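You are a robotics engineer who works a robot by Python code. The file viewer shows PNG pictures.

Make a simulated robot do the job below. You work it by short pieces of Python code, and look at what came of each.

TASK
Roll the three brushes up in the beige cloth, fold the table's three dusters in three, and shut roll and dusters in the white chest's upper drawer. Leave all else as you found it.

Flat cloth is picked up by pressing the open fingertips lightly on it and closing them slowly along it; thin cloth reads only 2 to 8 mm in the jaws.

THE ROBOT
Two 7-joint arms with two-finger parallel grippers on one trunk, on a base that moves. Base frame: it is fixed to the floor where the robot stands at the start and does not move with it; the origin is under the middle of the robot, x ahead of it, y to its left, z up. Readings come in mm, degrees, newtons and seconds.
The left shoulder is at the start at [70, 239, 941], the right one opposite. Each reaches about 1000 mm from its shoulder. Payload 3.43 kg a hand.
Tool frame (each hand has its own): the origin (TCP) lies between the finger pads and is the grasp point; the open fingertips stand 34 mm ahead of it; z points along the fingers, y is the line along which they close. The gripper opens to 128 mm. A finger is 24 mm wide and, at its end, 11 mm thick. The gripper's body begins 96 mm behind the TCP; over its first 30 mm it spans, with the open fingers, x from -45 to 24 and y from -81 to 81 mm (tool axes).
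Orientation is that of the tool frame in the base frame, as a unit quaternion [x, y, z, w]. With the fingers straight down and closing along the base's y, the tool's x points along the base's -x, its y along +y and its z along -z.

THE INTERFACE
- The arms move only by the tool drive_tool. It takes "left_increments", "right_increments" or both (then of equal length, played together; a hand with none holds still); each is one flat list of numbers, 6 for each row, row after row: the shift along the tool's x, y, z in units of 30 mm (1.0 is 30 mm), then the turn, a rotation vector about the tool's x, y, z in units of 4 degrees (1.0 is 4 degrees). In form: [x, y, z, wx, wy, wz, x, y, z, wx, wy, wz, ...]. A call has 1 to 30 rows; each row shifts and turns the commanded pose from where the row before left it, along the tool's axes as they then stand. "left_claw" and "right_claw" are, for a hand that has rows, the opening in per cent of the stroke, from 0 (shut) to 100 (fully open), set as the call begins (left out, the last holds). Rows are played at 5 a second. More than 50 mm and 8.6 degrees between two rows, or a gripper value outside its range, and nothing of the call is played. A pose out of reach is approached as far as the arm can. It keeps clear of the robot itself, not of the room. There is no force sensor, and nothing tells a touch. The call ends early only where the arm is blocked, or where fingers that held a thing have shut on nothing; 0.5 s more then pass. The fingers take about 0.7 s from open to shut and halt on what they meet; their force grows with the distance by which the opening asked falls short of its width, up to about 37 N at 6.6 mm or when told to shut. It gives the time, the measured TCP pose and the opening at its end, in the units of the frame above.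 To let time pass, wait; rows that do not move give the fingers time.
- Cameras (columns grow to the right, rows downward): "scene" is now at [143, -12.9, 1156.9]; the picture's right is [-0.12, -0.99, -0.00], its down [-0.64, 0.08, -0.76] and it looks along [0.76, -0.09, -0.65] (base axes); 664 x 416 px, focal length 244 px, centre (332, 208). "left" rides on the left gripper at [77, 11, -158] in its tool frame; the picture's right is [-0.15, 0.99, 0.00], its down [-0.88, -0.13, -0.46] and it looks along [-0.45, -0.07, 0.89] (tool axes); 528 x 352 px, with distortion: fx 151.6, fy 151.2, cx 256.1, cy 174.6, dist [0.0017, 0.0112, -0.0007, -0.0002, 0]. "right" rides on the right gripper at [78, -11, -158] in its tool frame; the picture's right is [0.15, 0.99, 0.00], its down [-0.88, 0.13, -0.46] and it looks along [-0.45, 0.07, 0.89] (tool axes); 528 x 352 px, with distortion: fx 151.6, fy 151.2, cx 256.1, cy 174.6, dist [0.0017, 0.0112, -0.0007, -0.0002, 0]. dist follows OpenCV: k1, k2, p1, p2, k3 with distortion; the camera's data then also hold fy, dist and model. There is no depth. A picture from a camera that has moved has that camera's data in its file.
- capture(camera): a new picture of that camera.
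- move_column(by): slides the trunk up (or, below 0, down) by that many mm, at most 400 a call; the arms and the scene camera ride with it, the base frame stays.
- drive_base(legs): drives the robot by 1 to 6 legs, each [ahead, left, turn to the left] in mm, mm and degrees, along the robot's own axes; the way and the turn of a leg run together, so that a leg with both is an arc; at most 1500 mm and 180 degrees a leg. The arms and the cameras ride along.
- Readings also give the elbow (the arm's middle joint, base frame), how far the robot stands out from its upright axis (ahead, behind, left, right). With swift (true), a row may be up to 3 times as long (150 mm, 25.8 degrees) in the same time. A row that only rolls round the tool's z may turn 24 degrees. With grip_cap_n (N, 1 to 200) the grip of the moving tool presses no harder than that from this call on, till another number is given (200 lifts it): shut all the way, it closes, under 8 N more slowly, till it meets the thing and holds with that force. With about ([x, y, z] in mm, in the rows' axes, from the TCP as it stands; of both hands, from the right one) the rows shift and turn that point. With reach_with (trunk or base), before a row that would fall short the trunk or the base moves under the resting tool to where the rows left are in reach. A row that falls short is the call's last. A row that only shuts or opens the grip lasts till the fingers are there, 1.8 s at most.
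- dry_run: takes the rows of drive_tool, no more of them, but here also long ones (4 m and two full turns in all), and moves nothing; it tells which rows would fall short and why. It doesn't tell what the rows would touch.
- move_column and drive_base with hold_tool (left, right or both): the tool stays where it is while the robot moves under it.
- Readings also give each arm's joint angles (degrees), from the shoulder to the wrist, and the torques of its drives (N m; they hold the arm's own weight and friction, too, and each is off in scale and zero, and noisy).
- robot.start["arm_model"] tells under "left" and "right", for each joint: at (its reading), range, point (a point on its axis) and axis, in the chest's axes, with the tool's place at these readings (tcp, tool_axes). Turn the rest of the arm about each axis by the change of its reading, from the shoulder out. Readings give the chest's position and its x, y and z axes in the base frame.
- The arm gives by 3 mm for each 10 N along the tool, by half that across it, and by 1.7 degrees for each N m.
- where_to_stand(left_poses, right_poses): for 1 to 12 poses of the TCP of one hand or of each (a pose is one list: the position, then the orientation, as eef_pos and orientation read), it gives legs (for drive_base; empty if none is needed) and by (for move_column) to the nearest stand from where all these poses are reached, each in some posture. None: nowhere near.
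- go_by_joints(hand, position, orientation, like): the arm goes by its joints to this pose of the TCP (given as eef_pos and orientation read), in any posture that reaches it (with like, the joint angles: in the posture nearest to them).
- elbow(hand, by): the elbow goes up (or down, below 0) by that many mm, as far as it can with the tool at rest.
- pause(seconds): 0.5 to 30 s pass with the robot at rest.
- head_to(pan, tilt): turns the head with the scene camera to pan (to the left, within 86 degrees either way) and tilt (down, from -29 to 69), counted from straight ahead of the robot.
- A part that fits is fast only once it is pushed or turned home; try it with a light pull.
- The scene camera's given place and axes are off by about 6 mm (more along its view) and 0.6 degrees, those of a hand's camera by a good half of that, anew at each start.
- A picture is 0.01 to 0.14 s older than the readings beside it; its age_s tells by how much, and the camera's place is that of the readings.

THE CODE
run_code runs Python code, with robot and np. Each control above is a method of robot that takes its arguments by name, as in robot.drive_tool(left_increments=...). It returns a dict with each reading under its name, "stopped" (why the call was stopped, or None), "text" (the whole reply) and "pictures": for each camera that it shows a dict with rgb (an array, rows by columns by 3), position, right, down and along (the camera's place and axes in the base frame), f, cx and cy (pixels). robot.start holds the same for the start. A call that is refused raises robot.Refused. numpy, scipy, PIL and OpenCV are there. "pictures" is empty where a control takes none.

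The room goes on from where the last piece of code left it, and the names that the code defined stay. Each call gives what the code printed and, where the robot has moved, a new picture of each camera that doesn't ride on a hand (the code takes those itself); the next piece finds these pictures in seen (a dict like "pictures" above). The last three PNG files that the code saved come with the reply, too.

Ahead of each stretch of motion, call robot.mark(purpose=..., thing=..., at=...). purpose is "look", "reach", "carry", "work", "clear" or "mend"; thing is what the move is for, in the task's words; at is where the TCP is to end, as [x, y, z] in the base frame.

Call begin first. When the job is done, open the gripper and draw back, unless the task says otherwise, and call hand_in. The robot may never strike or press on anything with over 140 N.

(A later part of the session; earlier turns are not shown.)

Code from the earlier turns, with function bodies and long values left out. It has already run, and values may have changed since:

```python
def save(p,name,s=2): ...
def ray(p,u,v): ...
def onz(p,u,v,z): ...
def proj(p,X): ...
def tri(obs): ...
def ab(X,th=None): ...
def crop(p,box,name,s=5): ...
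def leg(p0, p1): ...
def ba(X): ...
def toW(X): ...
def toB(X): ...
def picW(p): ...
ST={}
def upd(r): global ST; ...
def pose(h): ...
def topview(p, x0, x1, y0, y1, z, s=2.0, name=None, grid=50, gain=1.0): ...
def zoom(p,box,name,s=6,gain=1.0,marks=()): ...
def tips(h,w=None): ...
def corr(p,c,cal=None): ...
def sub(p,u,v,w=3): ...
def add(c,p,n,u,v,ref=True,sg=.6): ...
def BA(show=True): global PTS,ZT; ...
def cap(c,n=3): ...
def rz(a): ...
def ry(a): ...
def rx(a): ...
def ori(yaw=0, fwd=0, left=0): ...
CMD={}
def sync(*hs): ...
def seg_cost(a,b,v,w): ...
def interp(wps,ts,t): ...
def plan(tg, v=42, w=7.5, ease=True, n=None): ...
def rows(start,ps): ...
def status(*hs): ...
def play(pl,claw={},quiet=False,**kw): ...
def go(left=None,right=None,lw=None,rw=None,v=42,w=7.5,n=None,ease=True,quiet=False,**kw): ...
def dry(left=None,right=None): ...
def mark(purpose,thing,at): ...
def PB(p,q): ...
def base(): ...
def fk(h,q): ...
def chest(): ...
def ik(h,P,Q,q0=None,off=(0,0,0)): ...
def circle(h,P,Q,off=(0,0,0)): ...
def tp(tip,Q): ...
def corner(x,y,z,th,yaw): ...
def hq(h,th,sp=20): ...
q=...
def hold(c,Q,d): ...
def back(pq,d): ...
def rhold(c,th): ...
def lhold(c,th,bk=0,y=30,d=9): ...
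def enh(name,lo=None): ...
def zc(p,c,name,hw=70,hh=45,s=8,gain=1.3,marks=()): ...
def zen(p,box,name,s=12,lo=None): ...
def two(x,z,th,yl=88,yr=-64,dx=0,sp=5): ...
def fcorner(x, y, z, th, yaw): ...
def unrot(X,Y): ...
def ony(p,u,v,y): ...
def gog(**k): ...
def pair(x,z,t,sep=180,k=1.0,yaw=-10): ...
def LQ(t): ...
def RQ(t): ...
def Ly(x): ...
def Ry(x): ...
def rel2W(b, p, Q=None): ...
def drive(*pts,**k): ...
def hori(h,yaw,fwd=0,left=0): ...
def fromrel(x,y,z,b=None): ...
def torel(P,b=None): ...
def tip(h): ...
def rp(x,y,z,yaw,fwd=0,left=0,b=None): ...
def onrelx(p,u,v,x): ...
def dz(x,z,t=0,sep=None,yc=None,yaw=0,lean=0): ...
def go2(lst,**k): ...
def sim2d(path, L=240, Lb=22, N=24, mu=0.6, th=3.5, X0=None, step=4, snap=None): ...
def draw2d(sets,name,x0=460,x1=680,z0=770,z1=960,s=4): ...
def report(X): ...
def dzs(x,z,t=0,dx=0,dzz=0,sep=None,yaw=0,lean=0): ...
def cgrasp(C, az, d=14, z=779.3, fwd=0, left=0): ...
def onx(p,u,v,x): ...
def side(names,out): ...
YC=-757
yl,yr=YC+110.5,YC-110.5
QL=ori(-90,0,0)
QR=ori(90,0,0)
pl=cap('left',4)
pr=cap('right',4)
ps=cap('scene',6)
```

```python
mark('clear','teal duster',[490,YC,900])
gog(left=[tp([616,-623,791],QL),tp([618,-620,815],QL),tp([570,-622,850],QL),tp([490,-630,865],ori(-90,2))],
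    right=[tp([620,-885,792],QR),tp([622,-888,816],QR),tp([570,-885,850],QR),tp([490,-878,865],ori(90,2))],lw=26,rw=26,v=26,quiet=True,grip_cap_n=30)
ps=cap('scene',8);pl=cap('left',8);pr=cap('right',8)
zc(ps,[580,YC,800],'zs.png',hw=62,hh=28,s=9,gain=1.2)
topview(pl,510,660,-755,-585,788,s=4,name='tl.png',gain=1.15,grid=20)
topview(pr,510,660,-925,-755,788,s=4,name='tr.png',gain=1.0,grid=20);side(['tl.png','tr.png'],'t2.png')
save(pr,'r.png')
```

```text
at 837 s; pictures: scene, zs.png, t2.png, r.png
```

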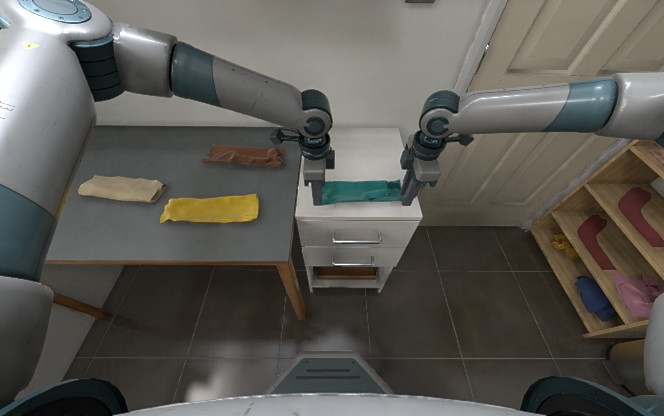

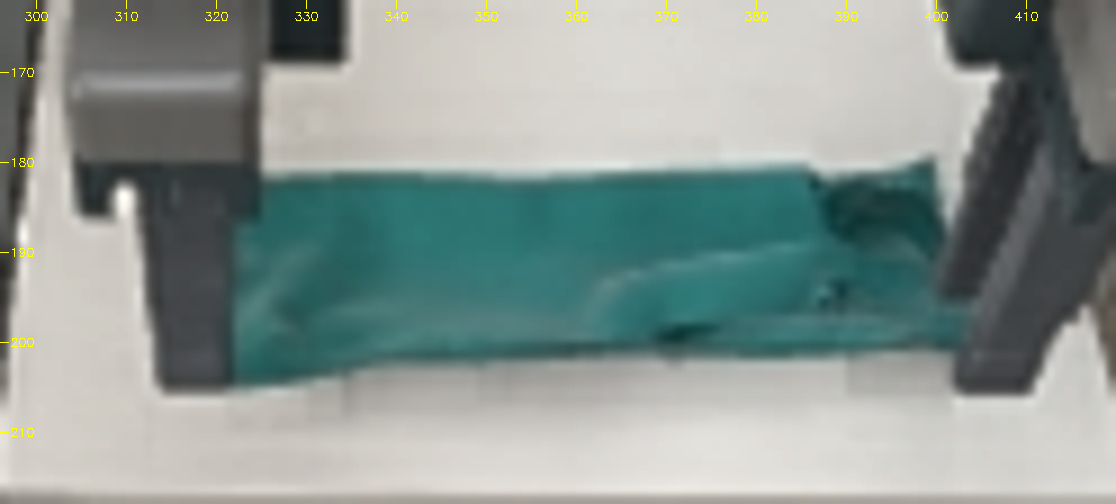

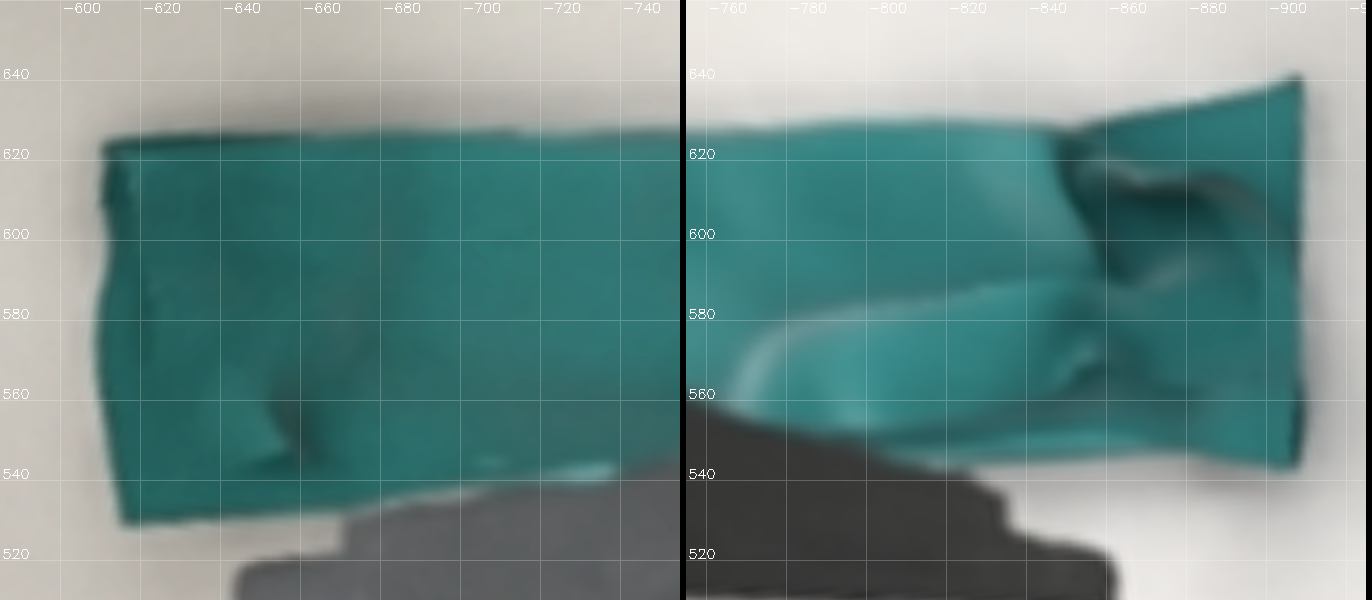

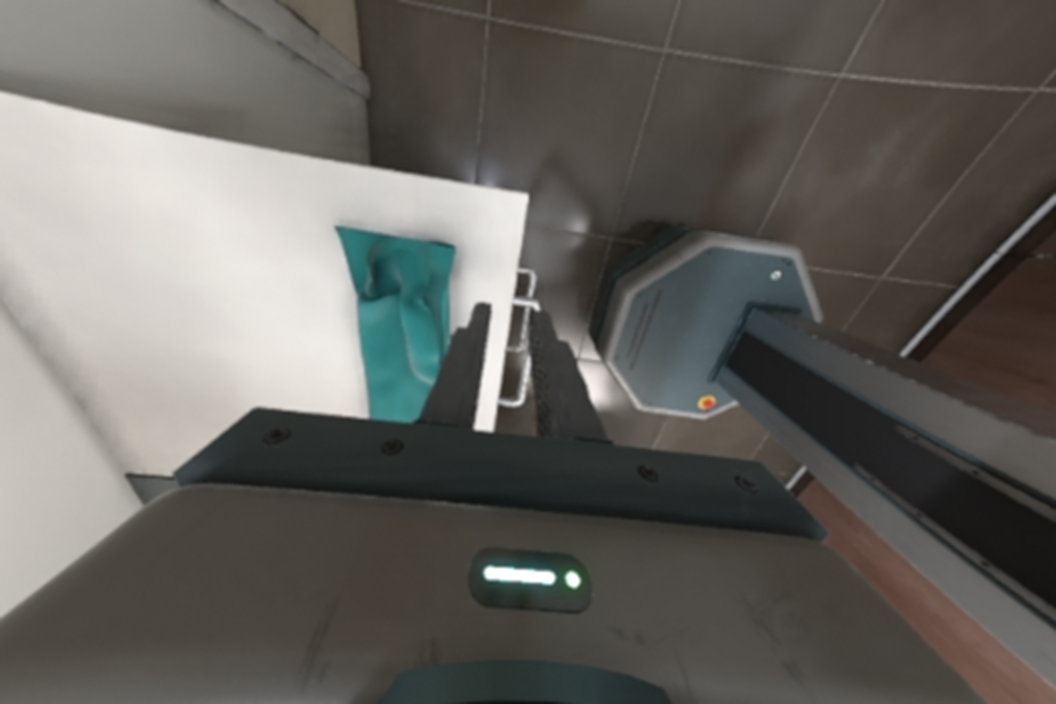

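```python
mark('reach','upper drawer handle',[425,-754,715])
drive([-245,-755,0])
QH=ori(90,40,0);dH=QH.apply([0,0,1])
bar=np.array([452.5,-754,681.])
pre=tp(bar+20*dH-55*dH,QH)
Lpark=tp([490,-615,885],ori(-60,4,0))
dry(right=[pre,tp(bar+20*dH,QH),tp(bar+20*dH-[330,0,0],QH)])
go(left=[tp([420,-650,880],ori(-75,3,0)),Lpark],right=[tp([375,-850,790],ori(90,22,0)),pre],rw=27,lw=56,v=42)
pr=cap('right',6);ps=cap('scene',6)
zoom(pr,(190,90,320,215),'zr.png',7,1.2,marks=[bar,bar+[0,79,0],bar-[0,79,0]])
zc(ps,bar,'zs.png',hw=65,hh=45,s=8,gain=1.2,marks=[bar,bar+[0,79,0],bar-[0,79,0]])
```

```text
base [-243.9 -754.5    0.6] None
right hand would fall short: row 1, 2, 3 (row 1: the arm would meet the other arm; short by 27.0 mm and 4.0 degrees; another posture of the arm reaches the last pose; with reach_with the robot looks for a place from which the rows are in reach)
left P [ 487.6 -614.8  918.8] err [-0.   0.2 -0.1] ang 0.0 w 56.1 q [  99   21 -116   75  101  -68   -9] elb [ 234. -390. 1260.]
right P [ 408.5 -754.3  734.3] err [ 0.3 -0.3  0.4] ang 0.4 w 26.2 q [  75   11 -117   95   27  -71   20] elb [  235. -1048.  1083.]
at 842 s; pictures: scene, zr.png, zs.png
```

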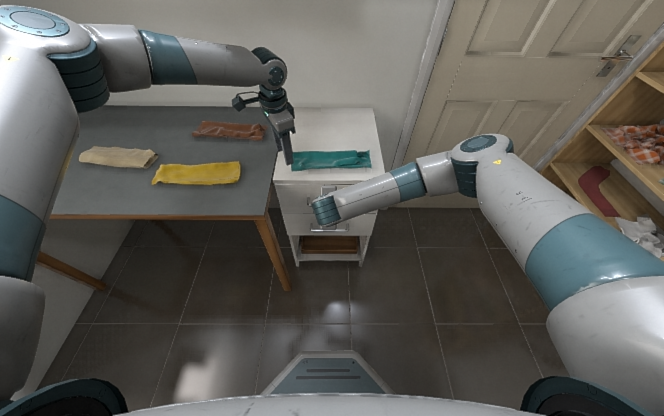

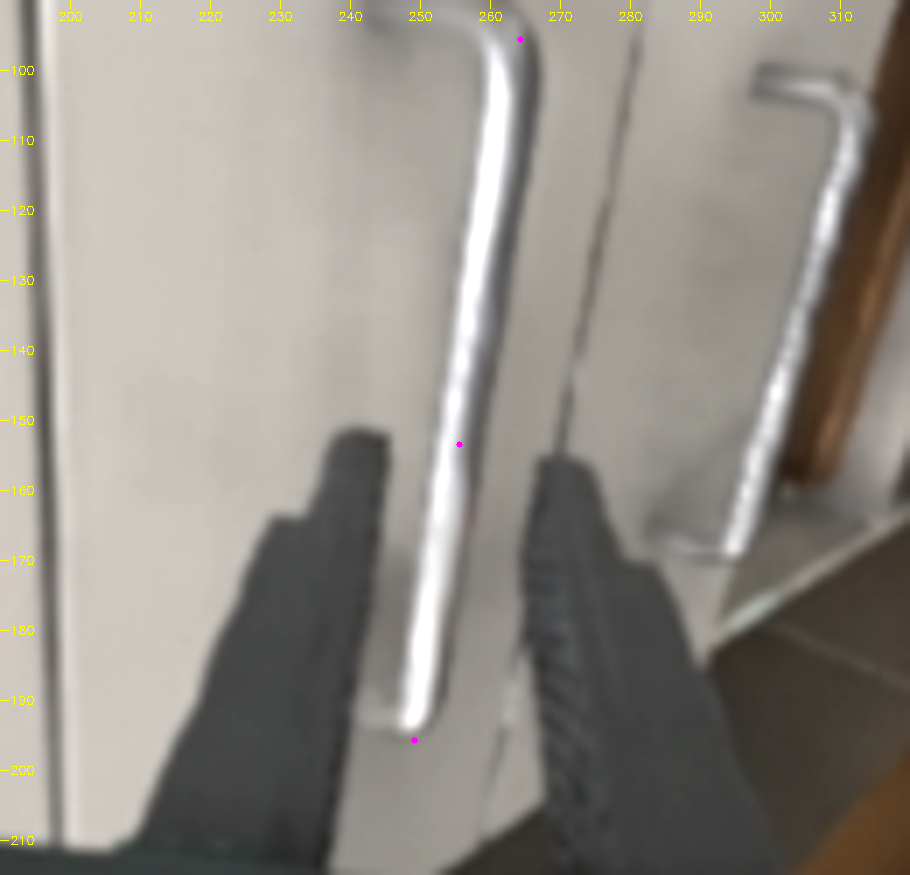

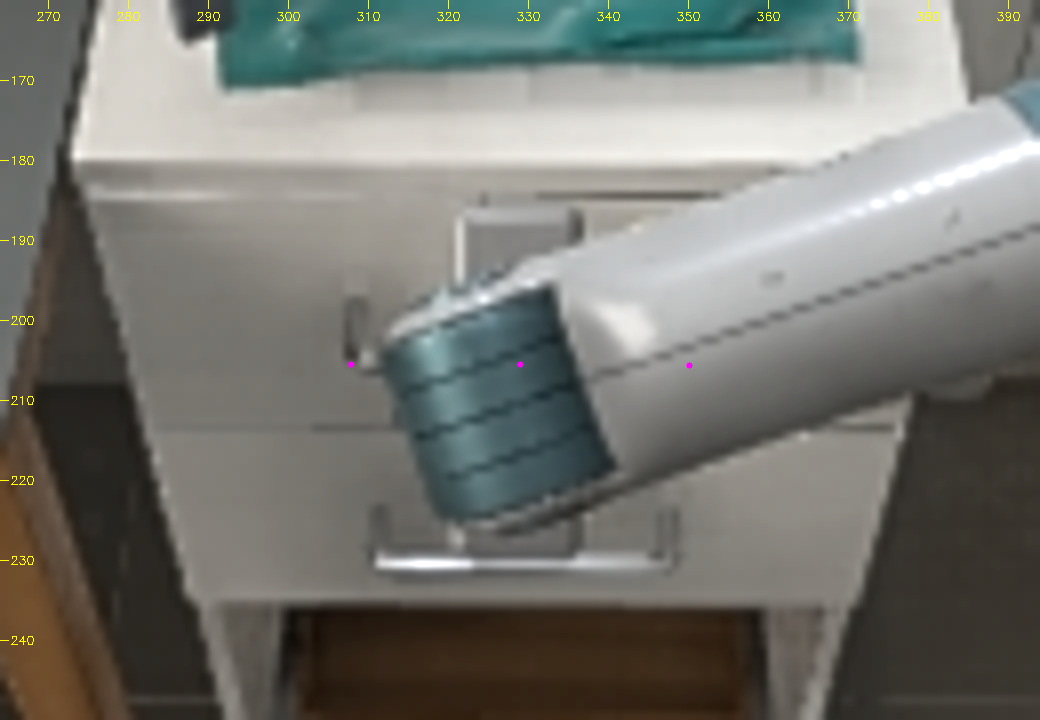

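```python
g=bar+20*dH
dry(right=[tp(g,QH),tp(g-[150,0,0],QH),tp(g-[330,0,0],QH)])
go(right=[tp(g,QH)],v=20,quiet=True)
gog(rw=0,n=1,grip_cap_n=200)
mark('work','upper drawer: pull open',tp(g-[300,0,0],QH)[0])
gog(right=[tp(g-[25,0,0],QH)],v=10)
gog(right=[tp(g-[200,0,0],QH)],v=30)
ps=cap('scene',6);pr=cap('right',4);pl=cap('left',4)
zc(ps,[380,-754,700],'zs.png',hw=85,hh=65,s=6,gain=1.2);save(pl,'l.png');save(pr,'r.png')
```

```text
every row is in reach
right P [ 444.  -754.2  692.2] err [ 0.5 -0.2  0.5] ang 0.3 w 11.7 q [  71    9 -117   84   26  -64   17] elb [  228. -1033.  1057.]
right P [ 423.3 -754.2  692.2] err [ 4.8 -0.2  0.5] ang 0.3 w 11.7 q [  71   10 -118   88   24  -66   20] elb [  227. -1038.  1056.]
right P [ 249.1 -754.6  692.4] err [ 5.6 -0.6  0.7] ang 0.7 w 11.7 q [  65   10 -122  112   15  -91   34] elb [  207. -1041.  1011.]
at 848 s; pictures: scene, zs.png, l.png, r.png
```

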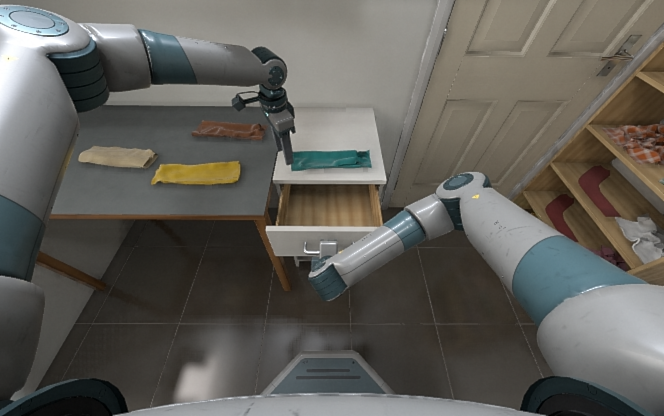

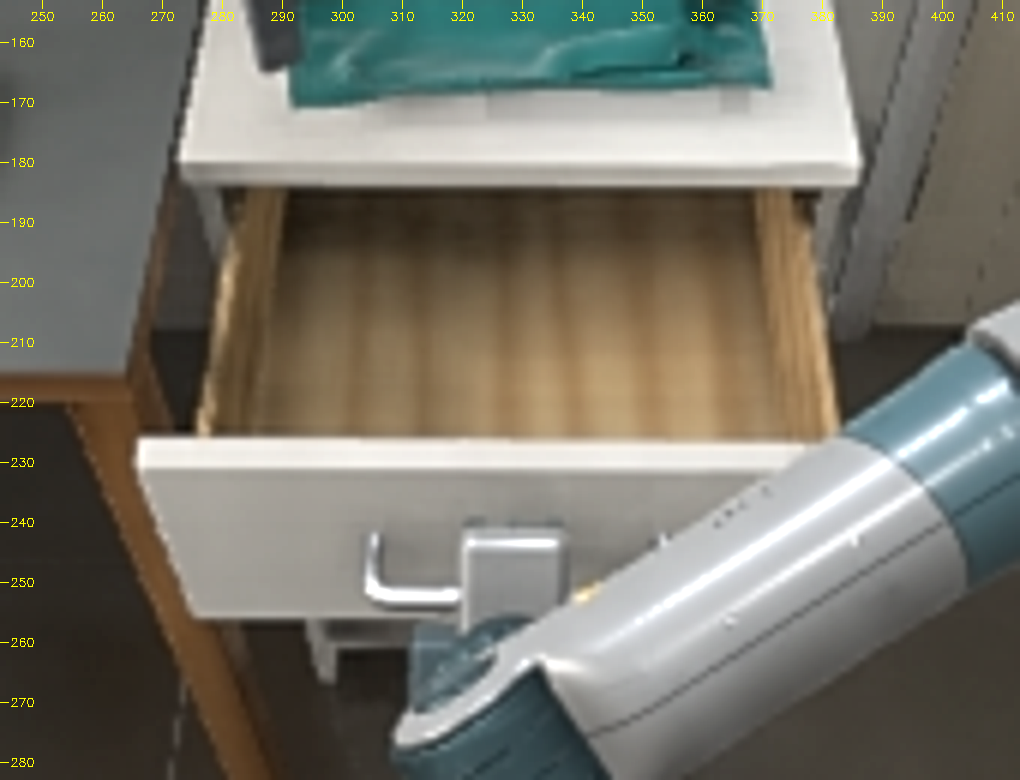

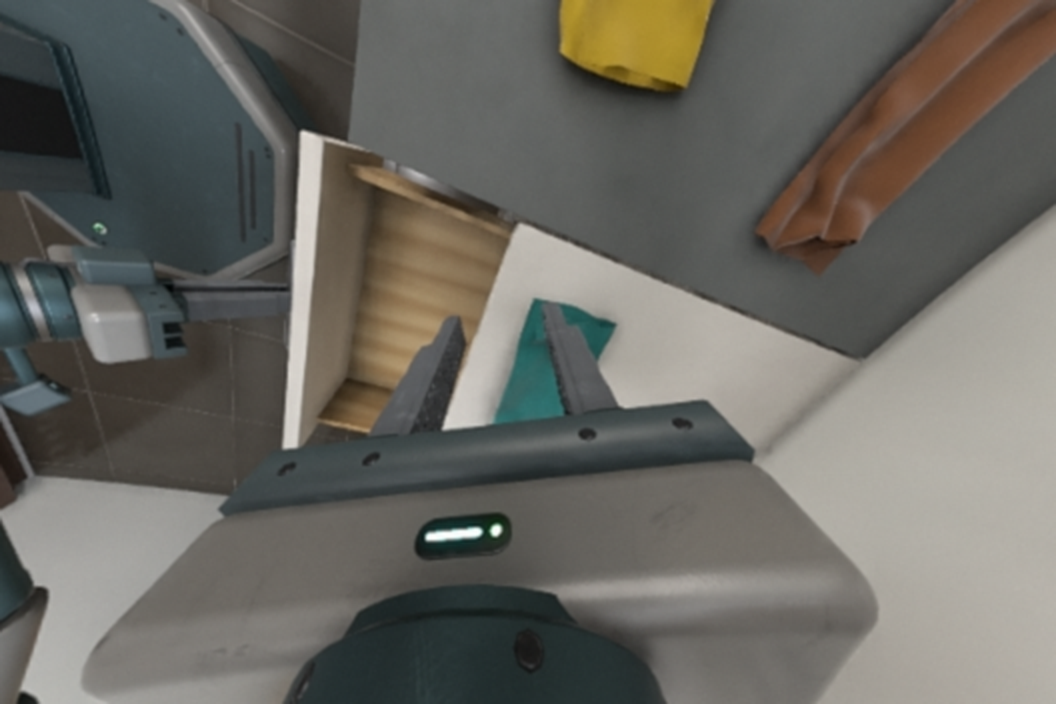

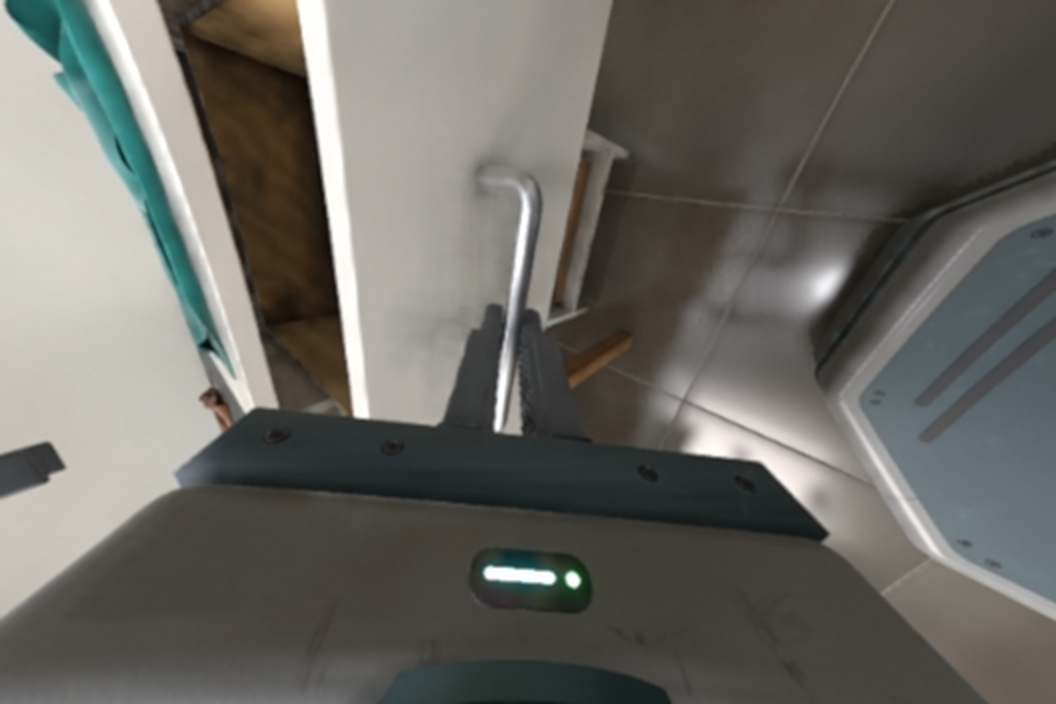

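```python
d=200
for step in (40,10,10,10,10,10,10,10,10,10,10):
    d+=step
    gog(right=[tp(g-[d,0,0],QH)],v=20,quiet=True)
    e=pose('right')[0]-CMD['right'][0];print(d,e.round(1),ST['right_grip_width'])
    if e[0]>8.5:break
ps=cap('scene',6);pr=cap('right',4);pl=cap('left',6)
zc(ps,[330,-754,700],'zs.png',hw=90,hh=75,s=6,gain=1.2);zoom(pl,(110,45,270,235),'zl.png',5,1.2)
```

```text
240 [ 5.7 -0.7  0.7] 11.7
250 [ 5.5 -0.7  0.8] 11.7
260 [ 5.7 -0.7  0.8] 11.7
270 [ 4.8 -0.7  0.8] 11.7
280 [ 5.1 -0.7  0.8] 11.7
290 [ 4.9 -0.7  0.8] 11.7
300 [ 5.2 -0.8  0.8] 11.7
310 [ 5.2 -0.7  0.8] 11.7
320 [ 5.1 -0.8  0.9] 11.7
330 [ 5.  -0.7  0.9] 11.7
340 [ 5.1 -0.7  0.9] 11.7
at 856 s; pictures: scene, zs.png, zl.png
```

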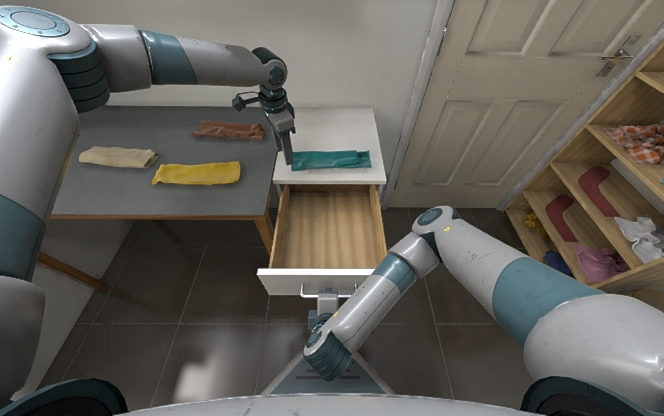

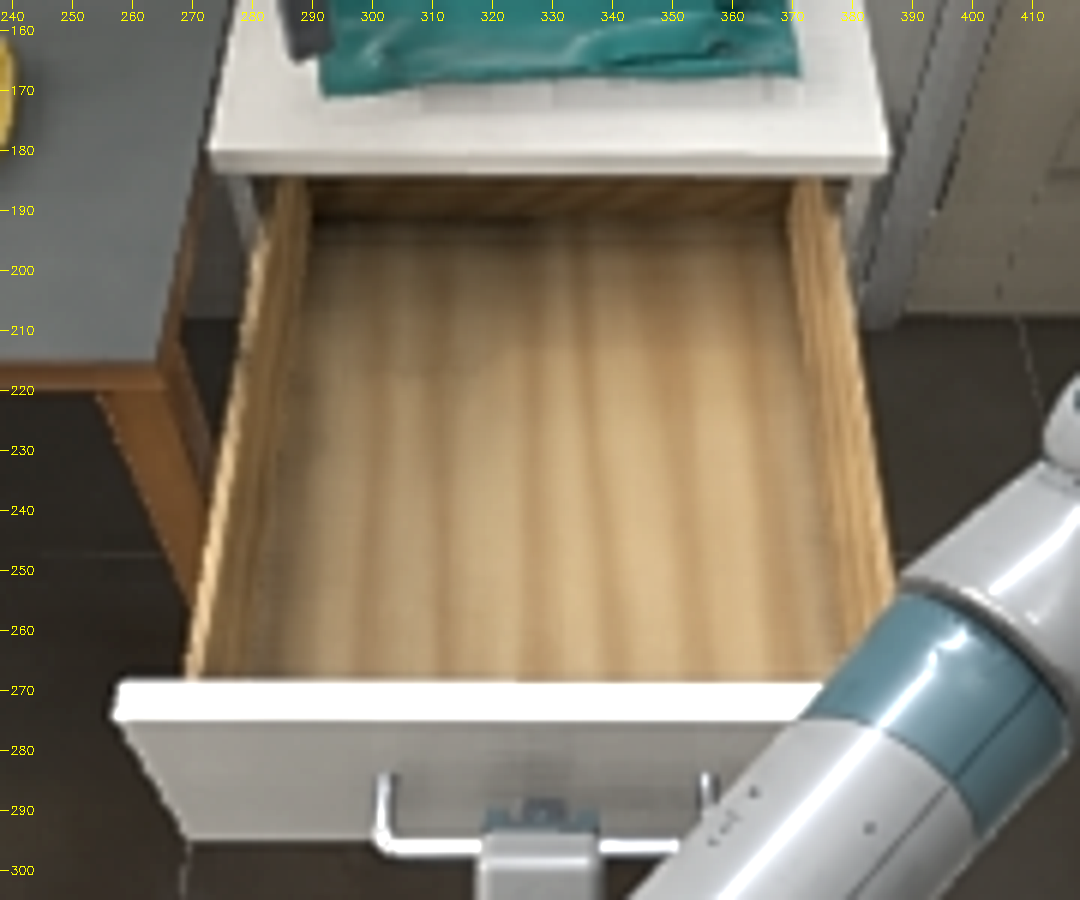

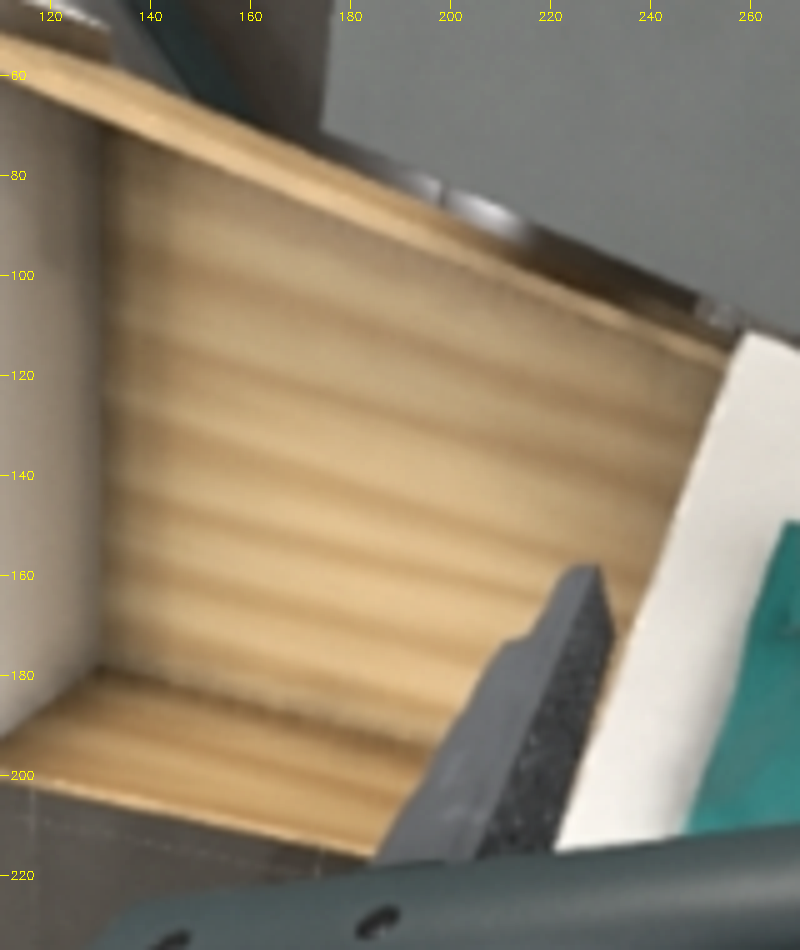

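```python
zoom(pl,(60,20,200,235),'zl.png',5,1.1)
print('front top', [onz(ps,u,v,756).round() for u,v in [(258,268.5),(256.5,275),(330,268.5),(330,275)]])
print('floor corner',[onx(pl,130,178.5,x).round() for x in (168,172,176)])
for z in (595,605,615):print(z,'floor',[onz(ps,u,v,z).round() for u,v in [(290,192),(369,192),(330,191),(283,235),(375,230)]],[onz(pl,u,v,z).round() for u,v in [(130,178.5),(195,195),(131,71)]])
for z in (690,705,720,735):print(z,'rim',[onz(ps,u,v,z).round() for u,v in [(271.5,267),(283.5,192),(384.5,250),(376,192)]],[onz(pl,u,v,z).round() for u,v in [(110,199.5),(184,215.5),(110,58),(250,118)]])
```

```text
front top [array([ 172., -558.,  756.]), array([ 153., -557.,  756.]), array([ 173., -758.,  756.]), array([ 154., -758.,  756.])]
floor corner [array([ 168., -939.,  585.]), array([ 172., -934.,  591.]), array([ 176., -928.,  598.])]
595 floor [array([ 593., -584.,  595.]), array([ 595., -928.,  595.]), array([ 600., -758.,  595.]), array([ 376., -579.,  595.]), array([ 400., -933.,  595.])] [array([ 174., -931.,  595.]), array([ 392., -931.,  595.]), array([ 174., -600.,  595.])]
605 floor [array([ 584., -586.,  605.]), array([ 586., -926.,  605.]), array([ 591., -758.,  605.]), array([ 370., -581.,  605.]), array([ 394., -931.,  605.])] [array([ 180., -923.,  605.]), array([ 394., -923.,  605.]), array([ 180., -599.,  605.])]
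615 floor [array([ 575., -588.,  615.]), array([ 578., -924.,  615.]), array([ 582., -758.,  615.]), array([ 364., -583.,  615.]), array([ 388., -929.,  615.])] [array([ 186., -914.,  615.]), array([ 395., -915.,  615.]), array([ 186., -598.,  615.])]
690 rim [array([ 205., -578.,  690.]), array([ 511., -579.,  690.]), array([ 265., -935.,  690.]), array([ 513., -935.,  690.])] [array([ 179., -947.,  690.]), array([ 387., -947.,  690.]), array([ 195., -581.,  690.]), array([ 483., -584.,  690.])]
705 rim [array([ 199., -582.,  705.]), array([ 498., -583.,  705.]), array([ 257., -931.,  705.]), array([ 500., -931.,  705.])] [array([ 190., -931.,  705.]), array([ 389., -931.,  705.]), array([ 205., -579.,  705.]), array([ 481., -582.,  705.])]
720 rim [array([ 192., -586.,  720.]), array([ 485., -587.,  720.]), array([ 249., -928.,  720.]), array([ 487., -928.,  720.])] [array([ 200., -915.,  720.]), array([ 392., -915.,  720.]), array([ 215., -577.,  720.]), array([ 480., -580.,  720.])]
735 rim [array([ 186., -589.,  735.]), array([ 472., -590.,  735.]), array([ 241., -924.,  735.]), array([ 474., -924.,  735.])] [array([ 211., -899.,  735.]), array([ 394., -899.,  735.]), array([ 225., -576.,  735.]), array([ 479., -579.,  735.])]
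at 856 s; pictures: zl.png
```

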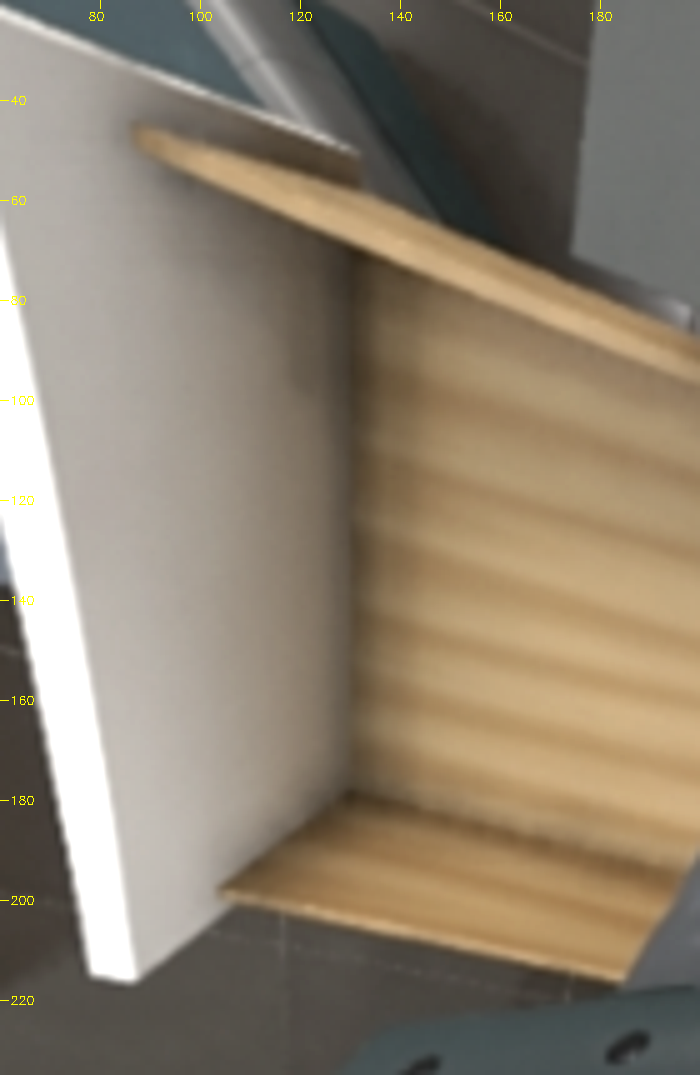

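```python
dry(right=[tp(g-[390,0,0],QH)])
for step in (12,12,12,12):
    d+=step
    gog(right=[tp(g-[d,0,0],QH)],v=20,quiet=True)
    e=pose('right')[0]-CMD['right'][0];print(d,e.round(1),ST['right_grip_width'])
    if e[0]>8.5:break
status('right')
```

```text
every row is in reach
352 [ 4.7 -0.8  0.9] 11.7
364 [ 4.8 -0.8  0.9] 11.7
376 [ 4.6 -0.8  0.9] 11.7
388 [ 4.9 -0.9  0.9] 11.7
right P [  60.4 -754.9  692.6] err [ 4.9 -0.9  0.9] ang 0.8 w 11.7 q [  55   -2 -136  125   13 -116   53] elb [ 166. -953.  947.]
at 859 s; pictures: scene
```

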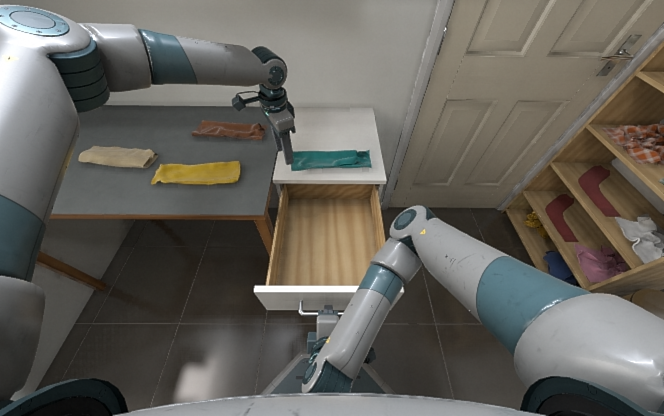

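```python
status()
ps=cap('scene'); save(ps,'s.png')
pl=cap('left'); save(pl,'l.png')
pr=cap('right'); save(pr,'r.png')
```

```text
left P [ 488.  -615.3  918.5] err [ 0.4 -0.3 -0.4] ang 0.0 w 56.1 q [  99   21 -116   75  101  -68   -9] elb [ 234. -390. 1259.]
right P [  60.4 -754.9  692.6] err [ 4.9 -0.9  0.9] ang 0.8 w 11.7 q [  55   -2 -136  125   13 -116   53] elb [ 166. -953.  947.]
at 859 s; pictures: s.png, l.png, r.png
```

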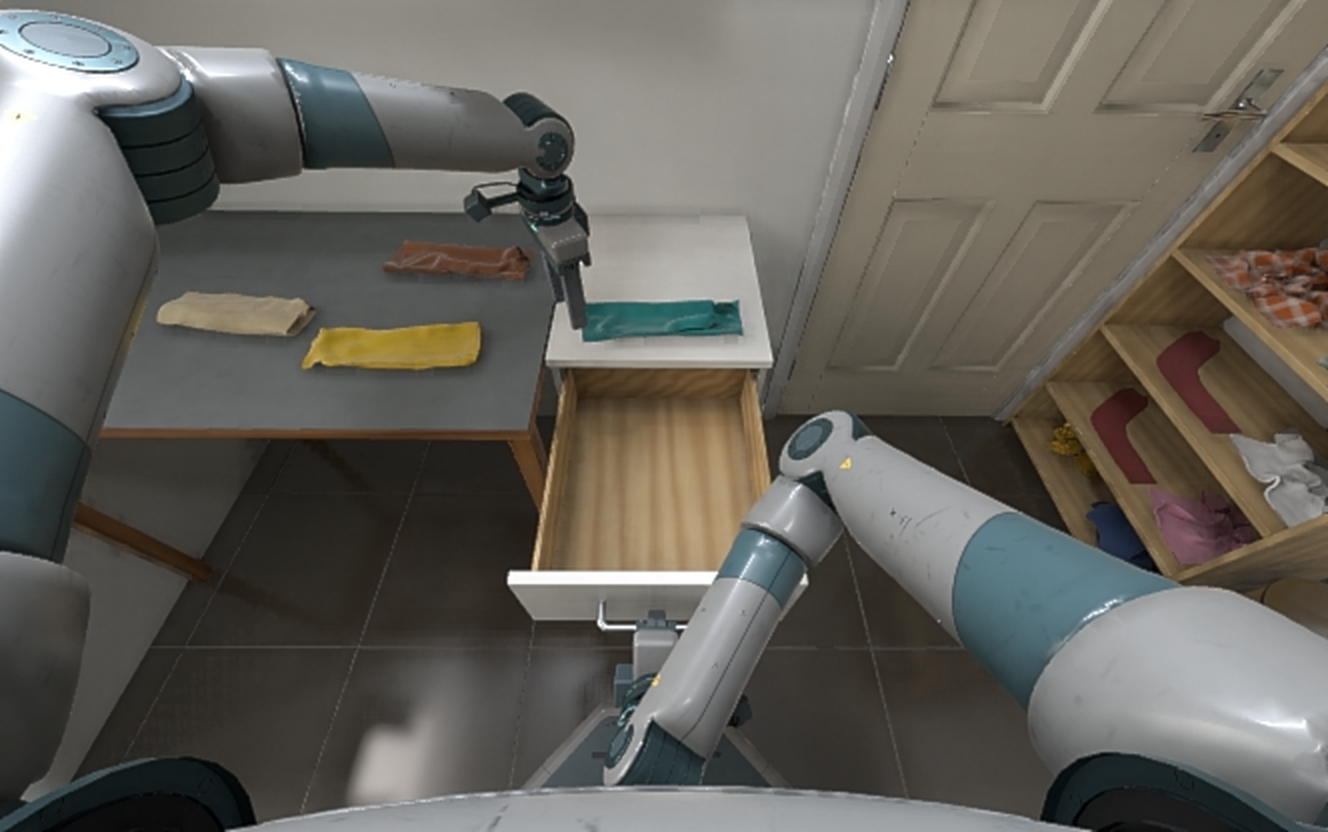

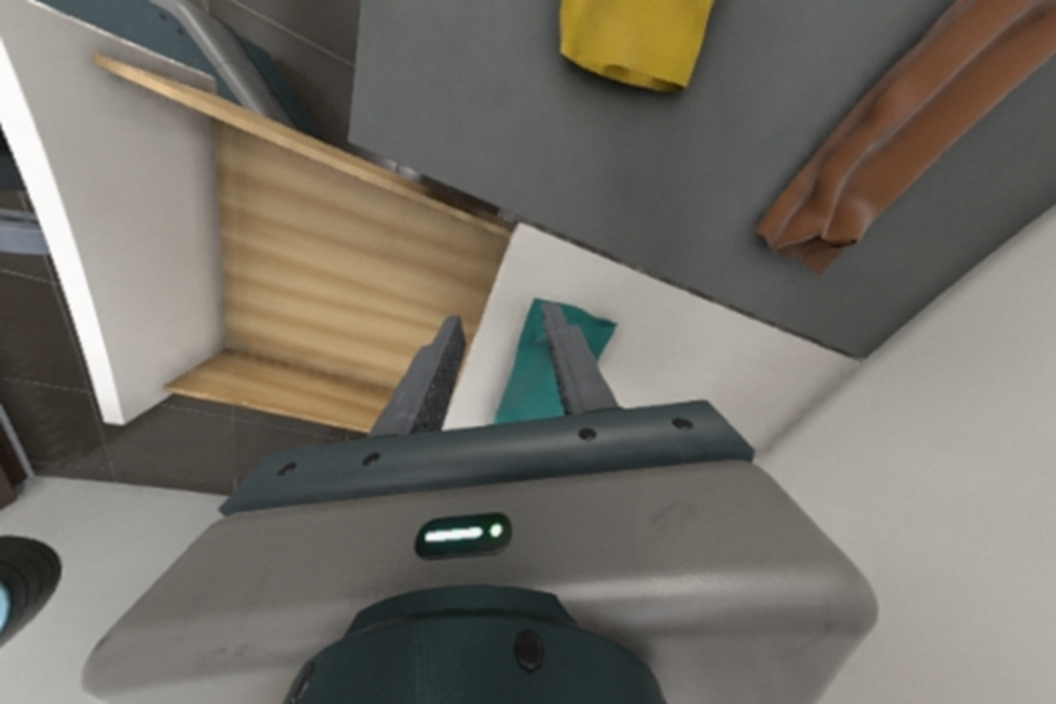

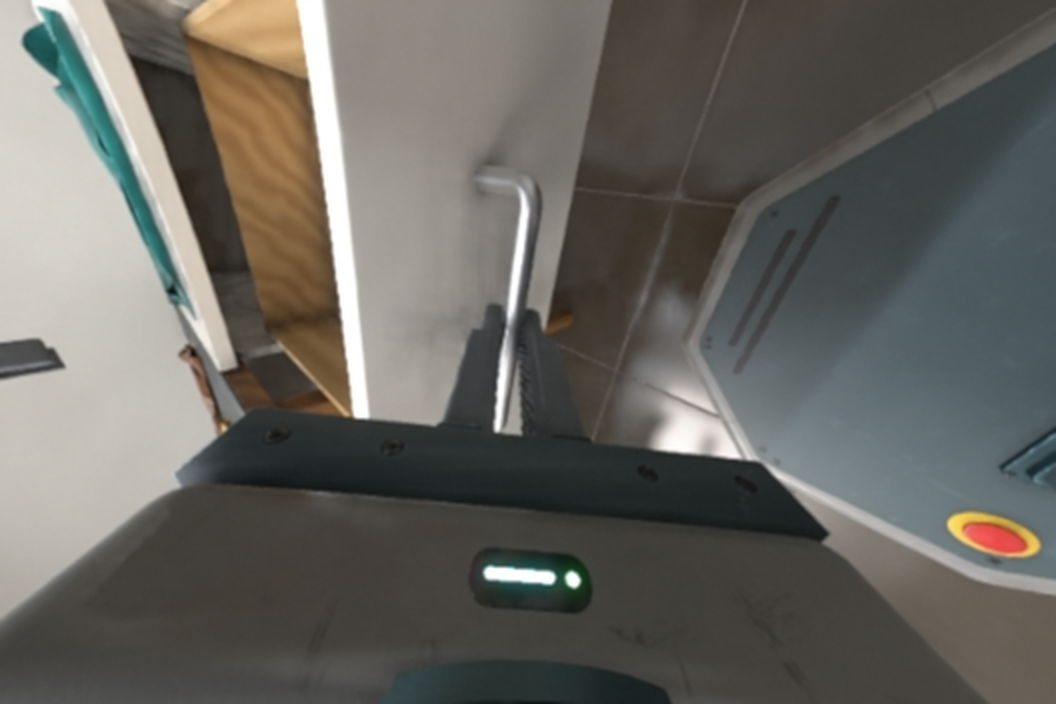

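```python
QLe=ori(0,0,-4);QRe=ori(0,0,4)
g0=g-[383,0,0]
pathR=[tp(g0,QH),tp(g0-42*dH,QH),tp([70,-780,810],ori(80,30,0)),tp([270,-840,880],ori(45,12,0)),tp([500,-880,870],QRe)]
dry(left=[tp([500,-636,870],QLe)],right=pathR)
q=None
for P,Q in pathR:
    q,e,pts=ik('right',P,Q,q);print(q.round(),round(e,1),pts[3].round())
topview(ps,440,720,-980,-530,779,s=2.5,name='t.png',gain=1.2);
```

```text
Traceback (most recent call last):
  File "code327", line 4, in <module>
    dry(left=[tp([500,-636,870],QLe)],right=pathR)
    ~~~^^^^^^^^^^^^^^^^^^^^^^^^^^^^^^^^^^^^^^^^^^^
  File "code12", line 68, in dry
    print(robot.dry_run(**a)['text'])
          ~~~~~~~~~~~~~^^^^^
Refused: give rows for one hand, or as many for the one as for the other
at 859 s; pictures: none, as the robot has not moved
```

```python
dry(right=pathR)
q=None
for P,Q in pathR:
    q,e,pts=ik('right',P,Q,q);print(q.round(),round(e,1),pts[3].round())
topview(ps,440,720,-980,-530,779,s=2.5,name='t.png',gain=1.2);
```

```text
right hand would fall short: row 3, 4, 5 (row 3: the arm would meet the robot's body; short by 71.0 mm and 9.0 degrees; another posture of the arm reaches the last pose; with reach_with the robot looks for a place from which the rows are in reach)
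[  60.   -7. -140.  125.   19. -112.   61.] 0.0 [ 185. -919.  977.]
[  66.  -17. -144.  130.   31. -112.   75.] 5.9 [ 191. -851. 1022.]
[  92.  -20. -132.  141.   56.  -94.   91.] 29.0 [ 225. -822. 1200.]
[ 104.   25. -119.  125.   75.  -66.   59.] 0.0 [  225. -1143.  1293.]
[  92.   20. -106.   66.  101.  -74.   44.] 0.0 [  245. -1108.  1213.]
at 859 s; pictures: scene, t.png
```

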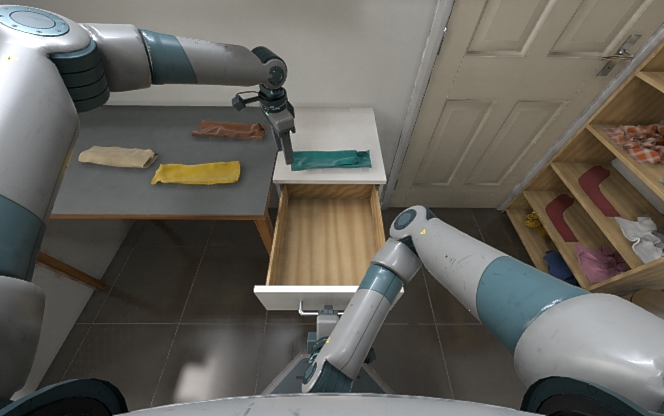

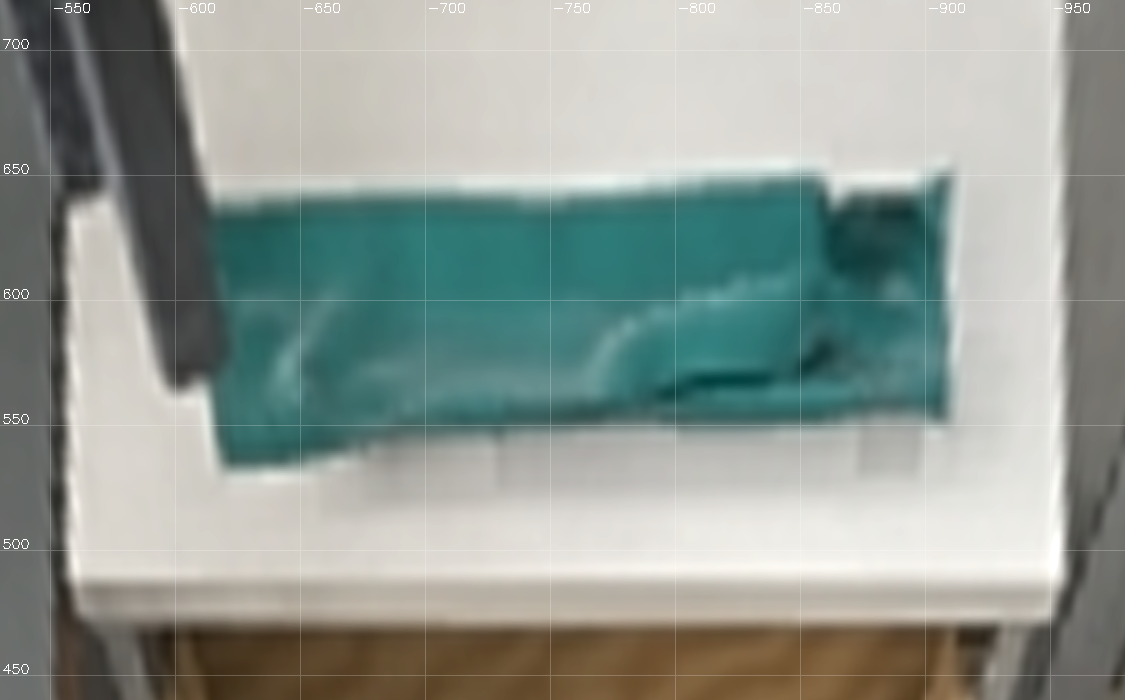

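```python
def chk(h,path):
    q=None
    for P,Q in path:
        q,e,pts=ik(h,P,Q,q);print('  ',q.round(),round(e,1),pts[3].round())
p1=g0-36*dH
print(p1)
for path in ([tp(g0,QH),tp(p1,ori(90,32,0)),tp([62,-765,780],ori(88,8,0)),tp([260,-830,850],ori(45,3,0)),tp([500,-880,870],QRe)],
             [tp(g0,QH),tp(p1,ori(90,25,0)),tp([64,-775,785],ori(85,0,0)),tp([260,-850,850],ori(45,0,0)),tp([500,-880,870],QRe)],):
    dry(right=path);chk('right',path)
```

```text
[  59.2 -754.   693.3]
every row is in reach
   [  60.   -7. -140.  125.   19. -112.   61.] 0.0 [ 185. -919.  977.]
   [  62.   -5. -134.  131.   26. -110.   60.] 0.0 [ 196. -930.  992.]
   [  74.    8. -111.  139.   56.  -93.   47.] 0.0 [  240. -1024.  1080.]
   [ 81.  28. -94. 118.  76. -86.  46.] 0.0 [  220. -1166.  1149.]
   [ 82.  21. -86.  66.  86. -85.  45.] 0.0 [  240. -1114.  1156.]
every row is in reach
   [  60.   -7. -140.  125.   19. -112.   61.] 0.0 [ 185. -919.  977.]
   [  65.   -2. -130.  132.   31. -103.   57.] 0.0 [ 210. -952. 1010.]
   [  76.   13. -109.  137.   65.  -85.   42.] 0.0 [  240. -1061.  1095.]
   [ 84.  31. -97. 117.  81. -83.  43.] 0.0 [  214. -1182.  1164.]
   [ 84.  21. -90.  66.  89. -83.  45.] 0.0 [  241. -1115.  1167.]
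at 859 s; pictures: scene
```

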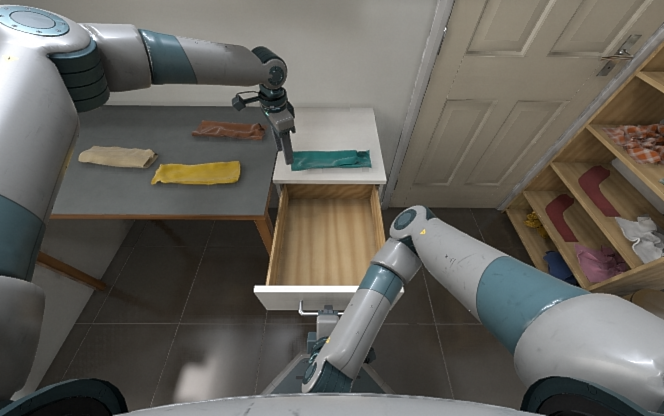

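```python
mark('clear','drawer handle',[62,-765,800])
gog(right=[tp(g0,QH)],rw=28,n=3,grip_cap_n=200)
go(right=[tp(p1,ori(90,32,0)),tp([60,-765,790],ori(88,8,0))],v=35,ease=False)
mark('reach','teal duster',[500,-880,900])
go(left=[tp([492,-625,878],ori(-30,2,-2)),tp([505,-636,865],QLe)],right=[tp([260,-815,850],ori(45,3,0)),tp([505,-880,865],QRe)],lw=60,rw=60)
pl=cap('left');pr=cap('right');ps=cap('scene')
save(pl,'l.png');save(pr,'r.png')
```

```text
right P [  60.6 -754.   691.9] err [ 0.1 -0.   0.2] ang 0.1 w 27.8 q [  56   -2 -135  125   14 -115   53] elb [ 167. -954.  949.]
right P [  56.  -765.   822.7] err [ 0.7  0.  -1. ] ang 0.3 w 27.8 q [  74    8 -110  140   57  -95   47] elb [  237. -1024.  1079.]
left P [ 505.4 -634.4  898.8] err [ 0.4 -0.7 -0.1] ang 0.4 w 60.1 q [  96   16 -116   64  110  -68   42] elb [ 244. -421. 1240.]
right P [ 505.1 -882.5  899.1] err [ 0.1 -0.1  0.2] ang 0.2 w 59.7 q [ 82  21 -86  66  86 -85  45] elb [  238. -1114.  1156.]
at 867 s; pictures: scene, l.png, r.png
```

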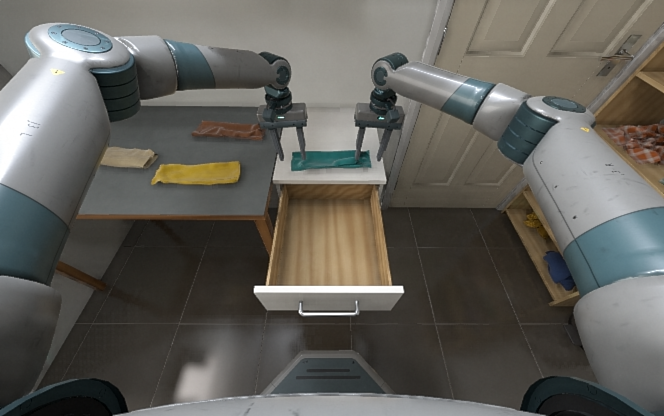

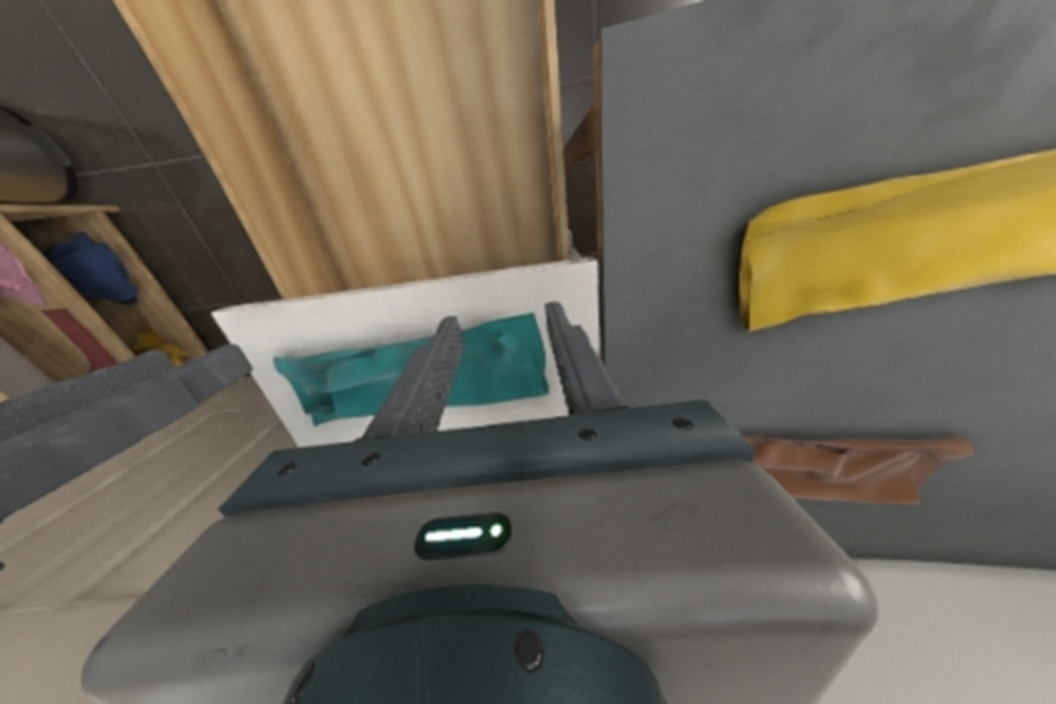

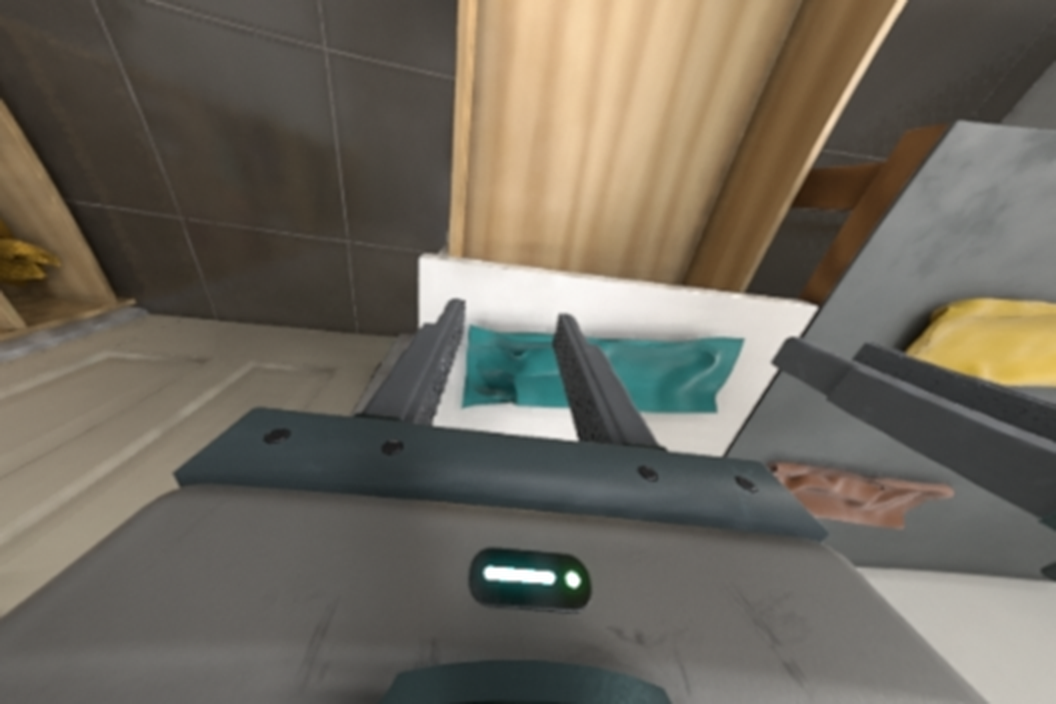

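```python
topview(pl,480,700,-960,-560,779,s=2.5,name='a0.png',gain=1.3);topview(pr,480,700,-960,-560,779,s=2.5,name='b0.png',gain=1.1)
mark('reach','teal duster',[570,-636,900])
drive([-182,-756,0])
pl=cap('left');pr=cap('right');ps=cap('scene')
topview(pl,480,700,-780,-560,779,s=3,name='a.png',gain=1.3);topview(pr,480,700,-960,-740,779,s=3,name='b.png',gain=1.1)
side(['a.png','b.png'],'ab.png');status()
```

```text
base [-179.9 -757.6   -0.4] None
left P [ 568.3 -643.3  898.6] err [0. 0. 0.] ang 0.0 w 60.1 q [  96   16 -116   64  110  -68   42] elb [ 309. -428. 1240.]
right P [ 565.7 -891.8  898.7] err [0. 0. 0.] ang 0.0 w 59.7 q [ 82  21 -86  65  86 -85  45] elb [  296. -1121.  1155.]
at 869 s; pictures: scene, a0.png, b0.png, ab.png
```

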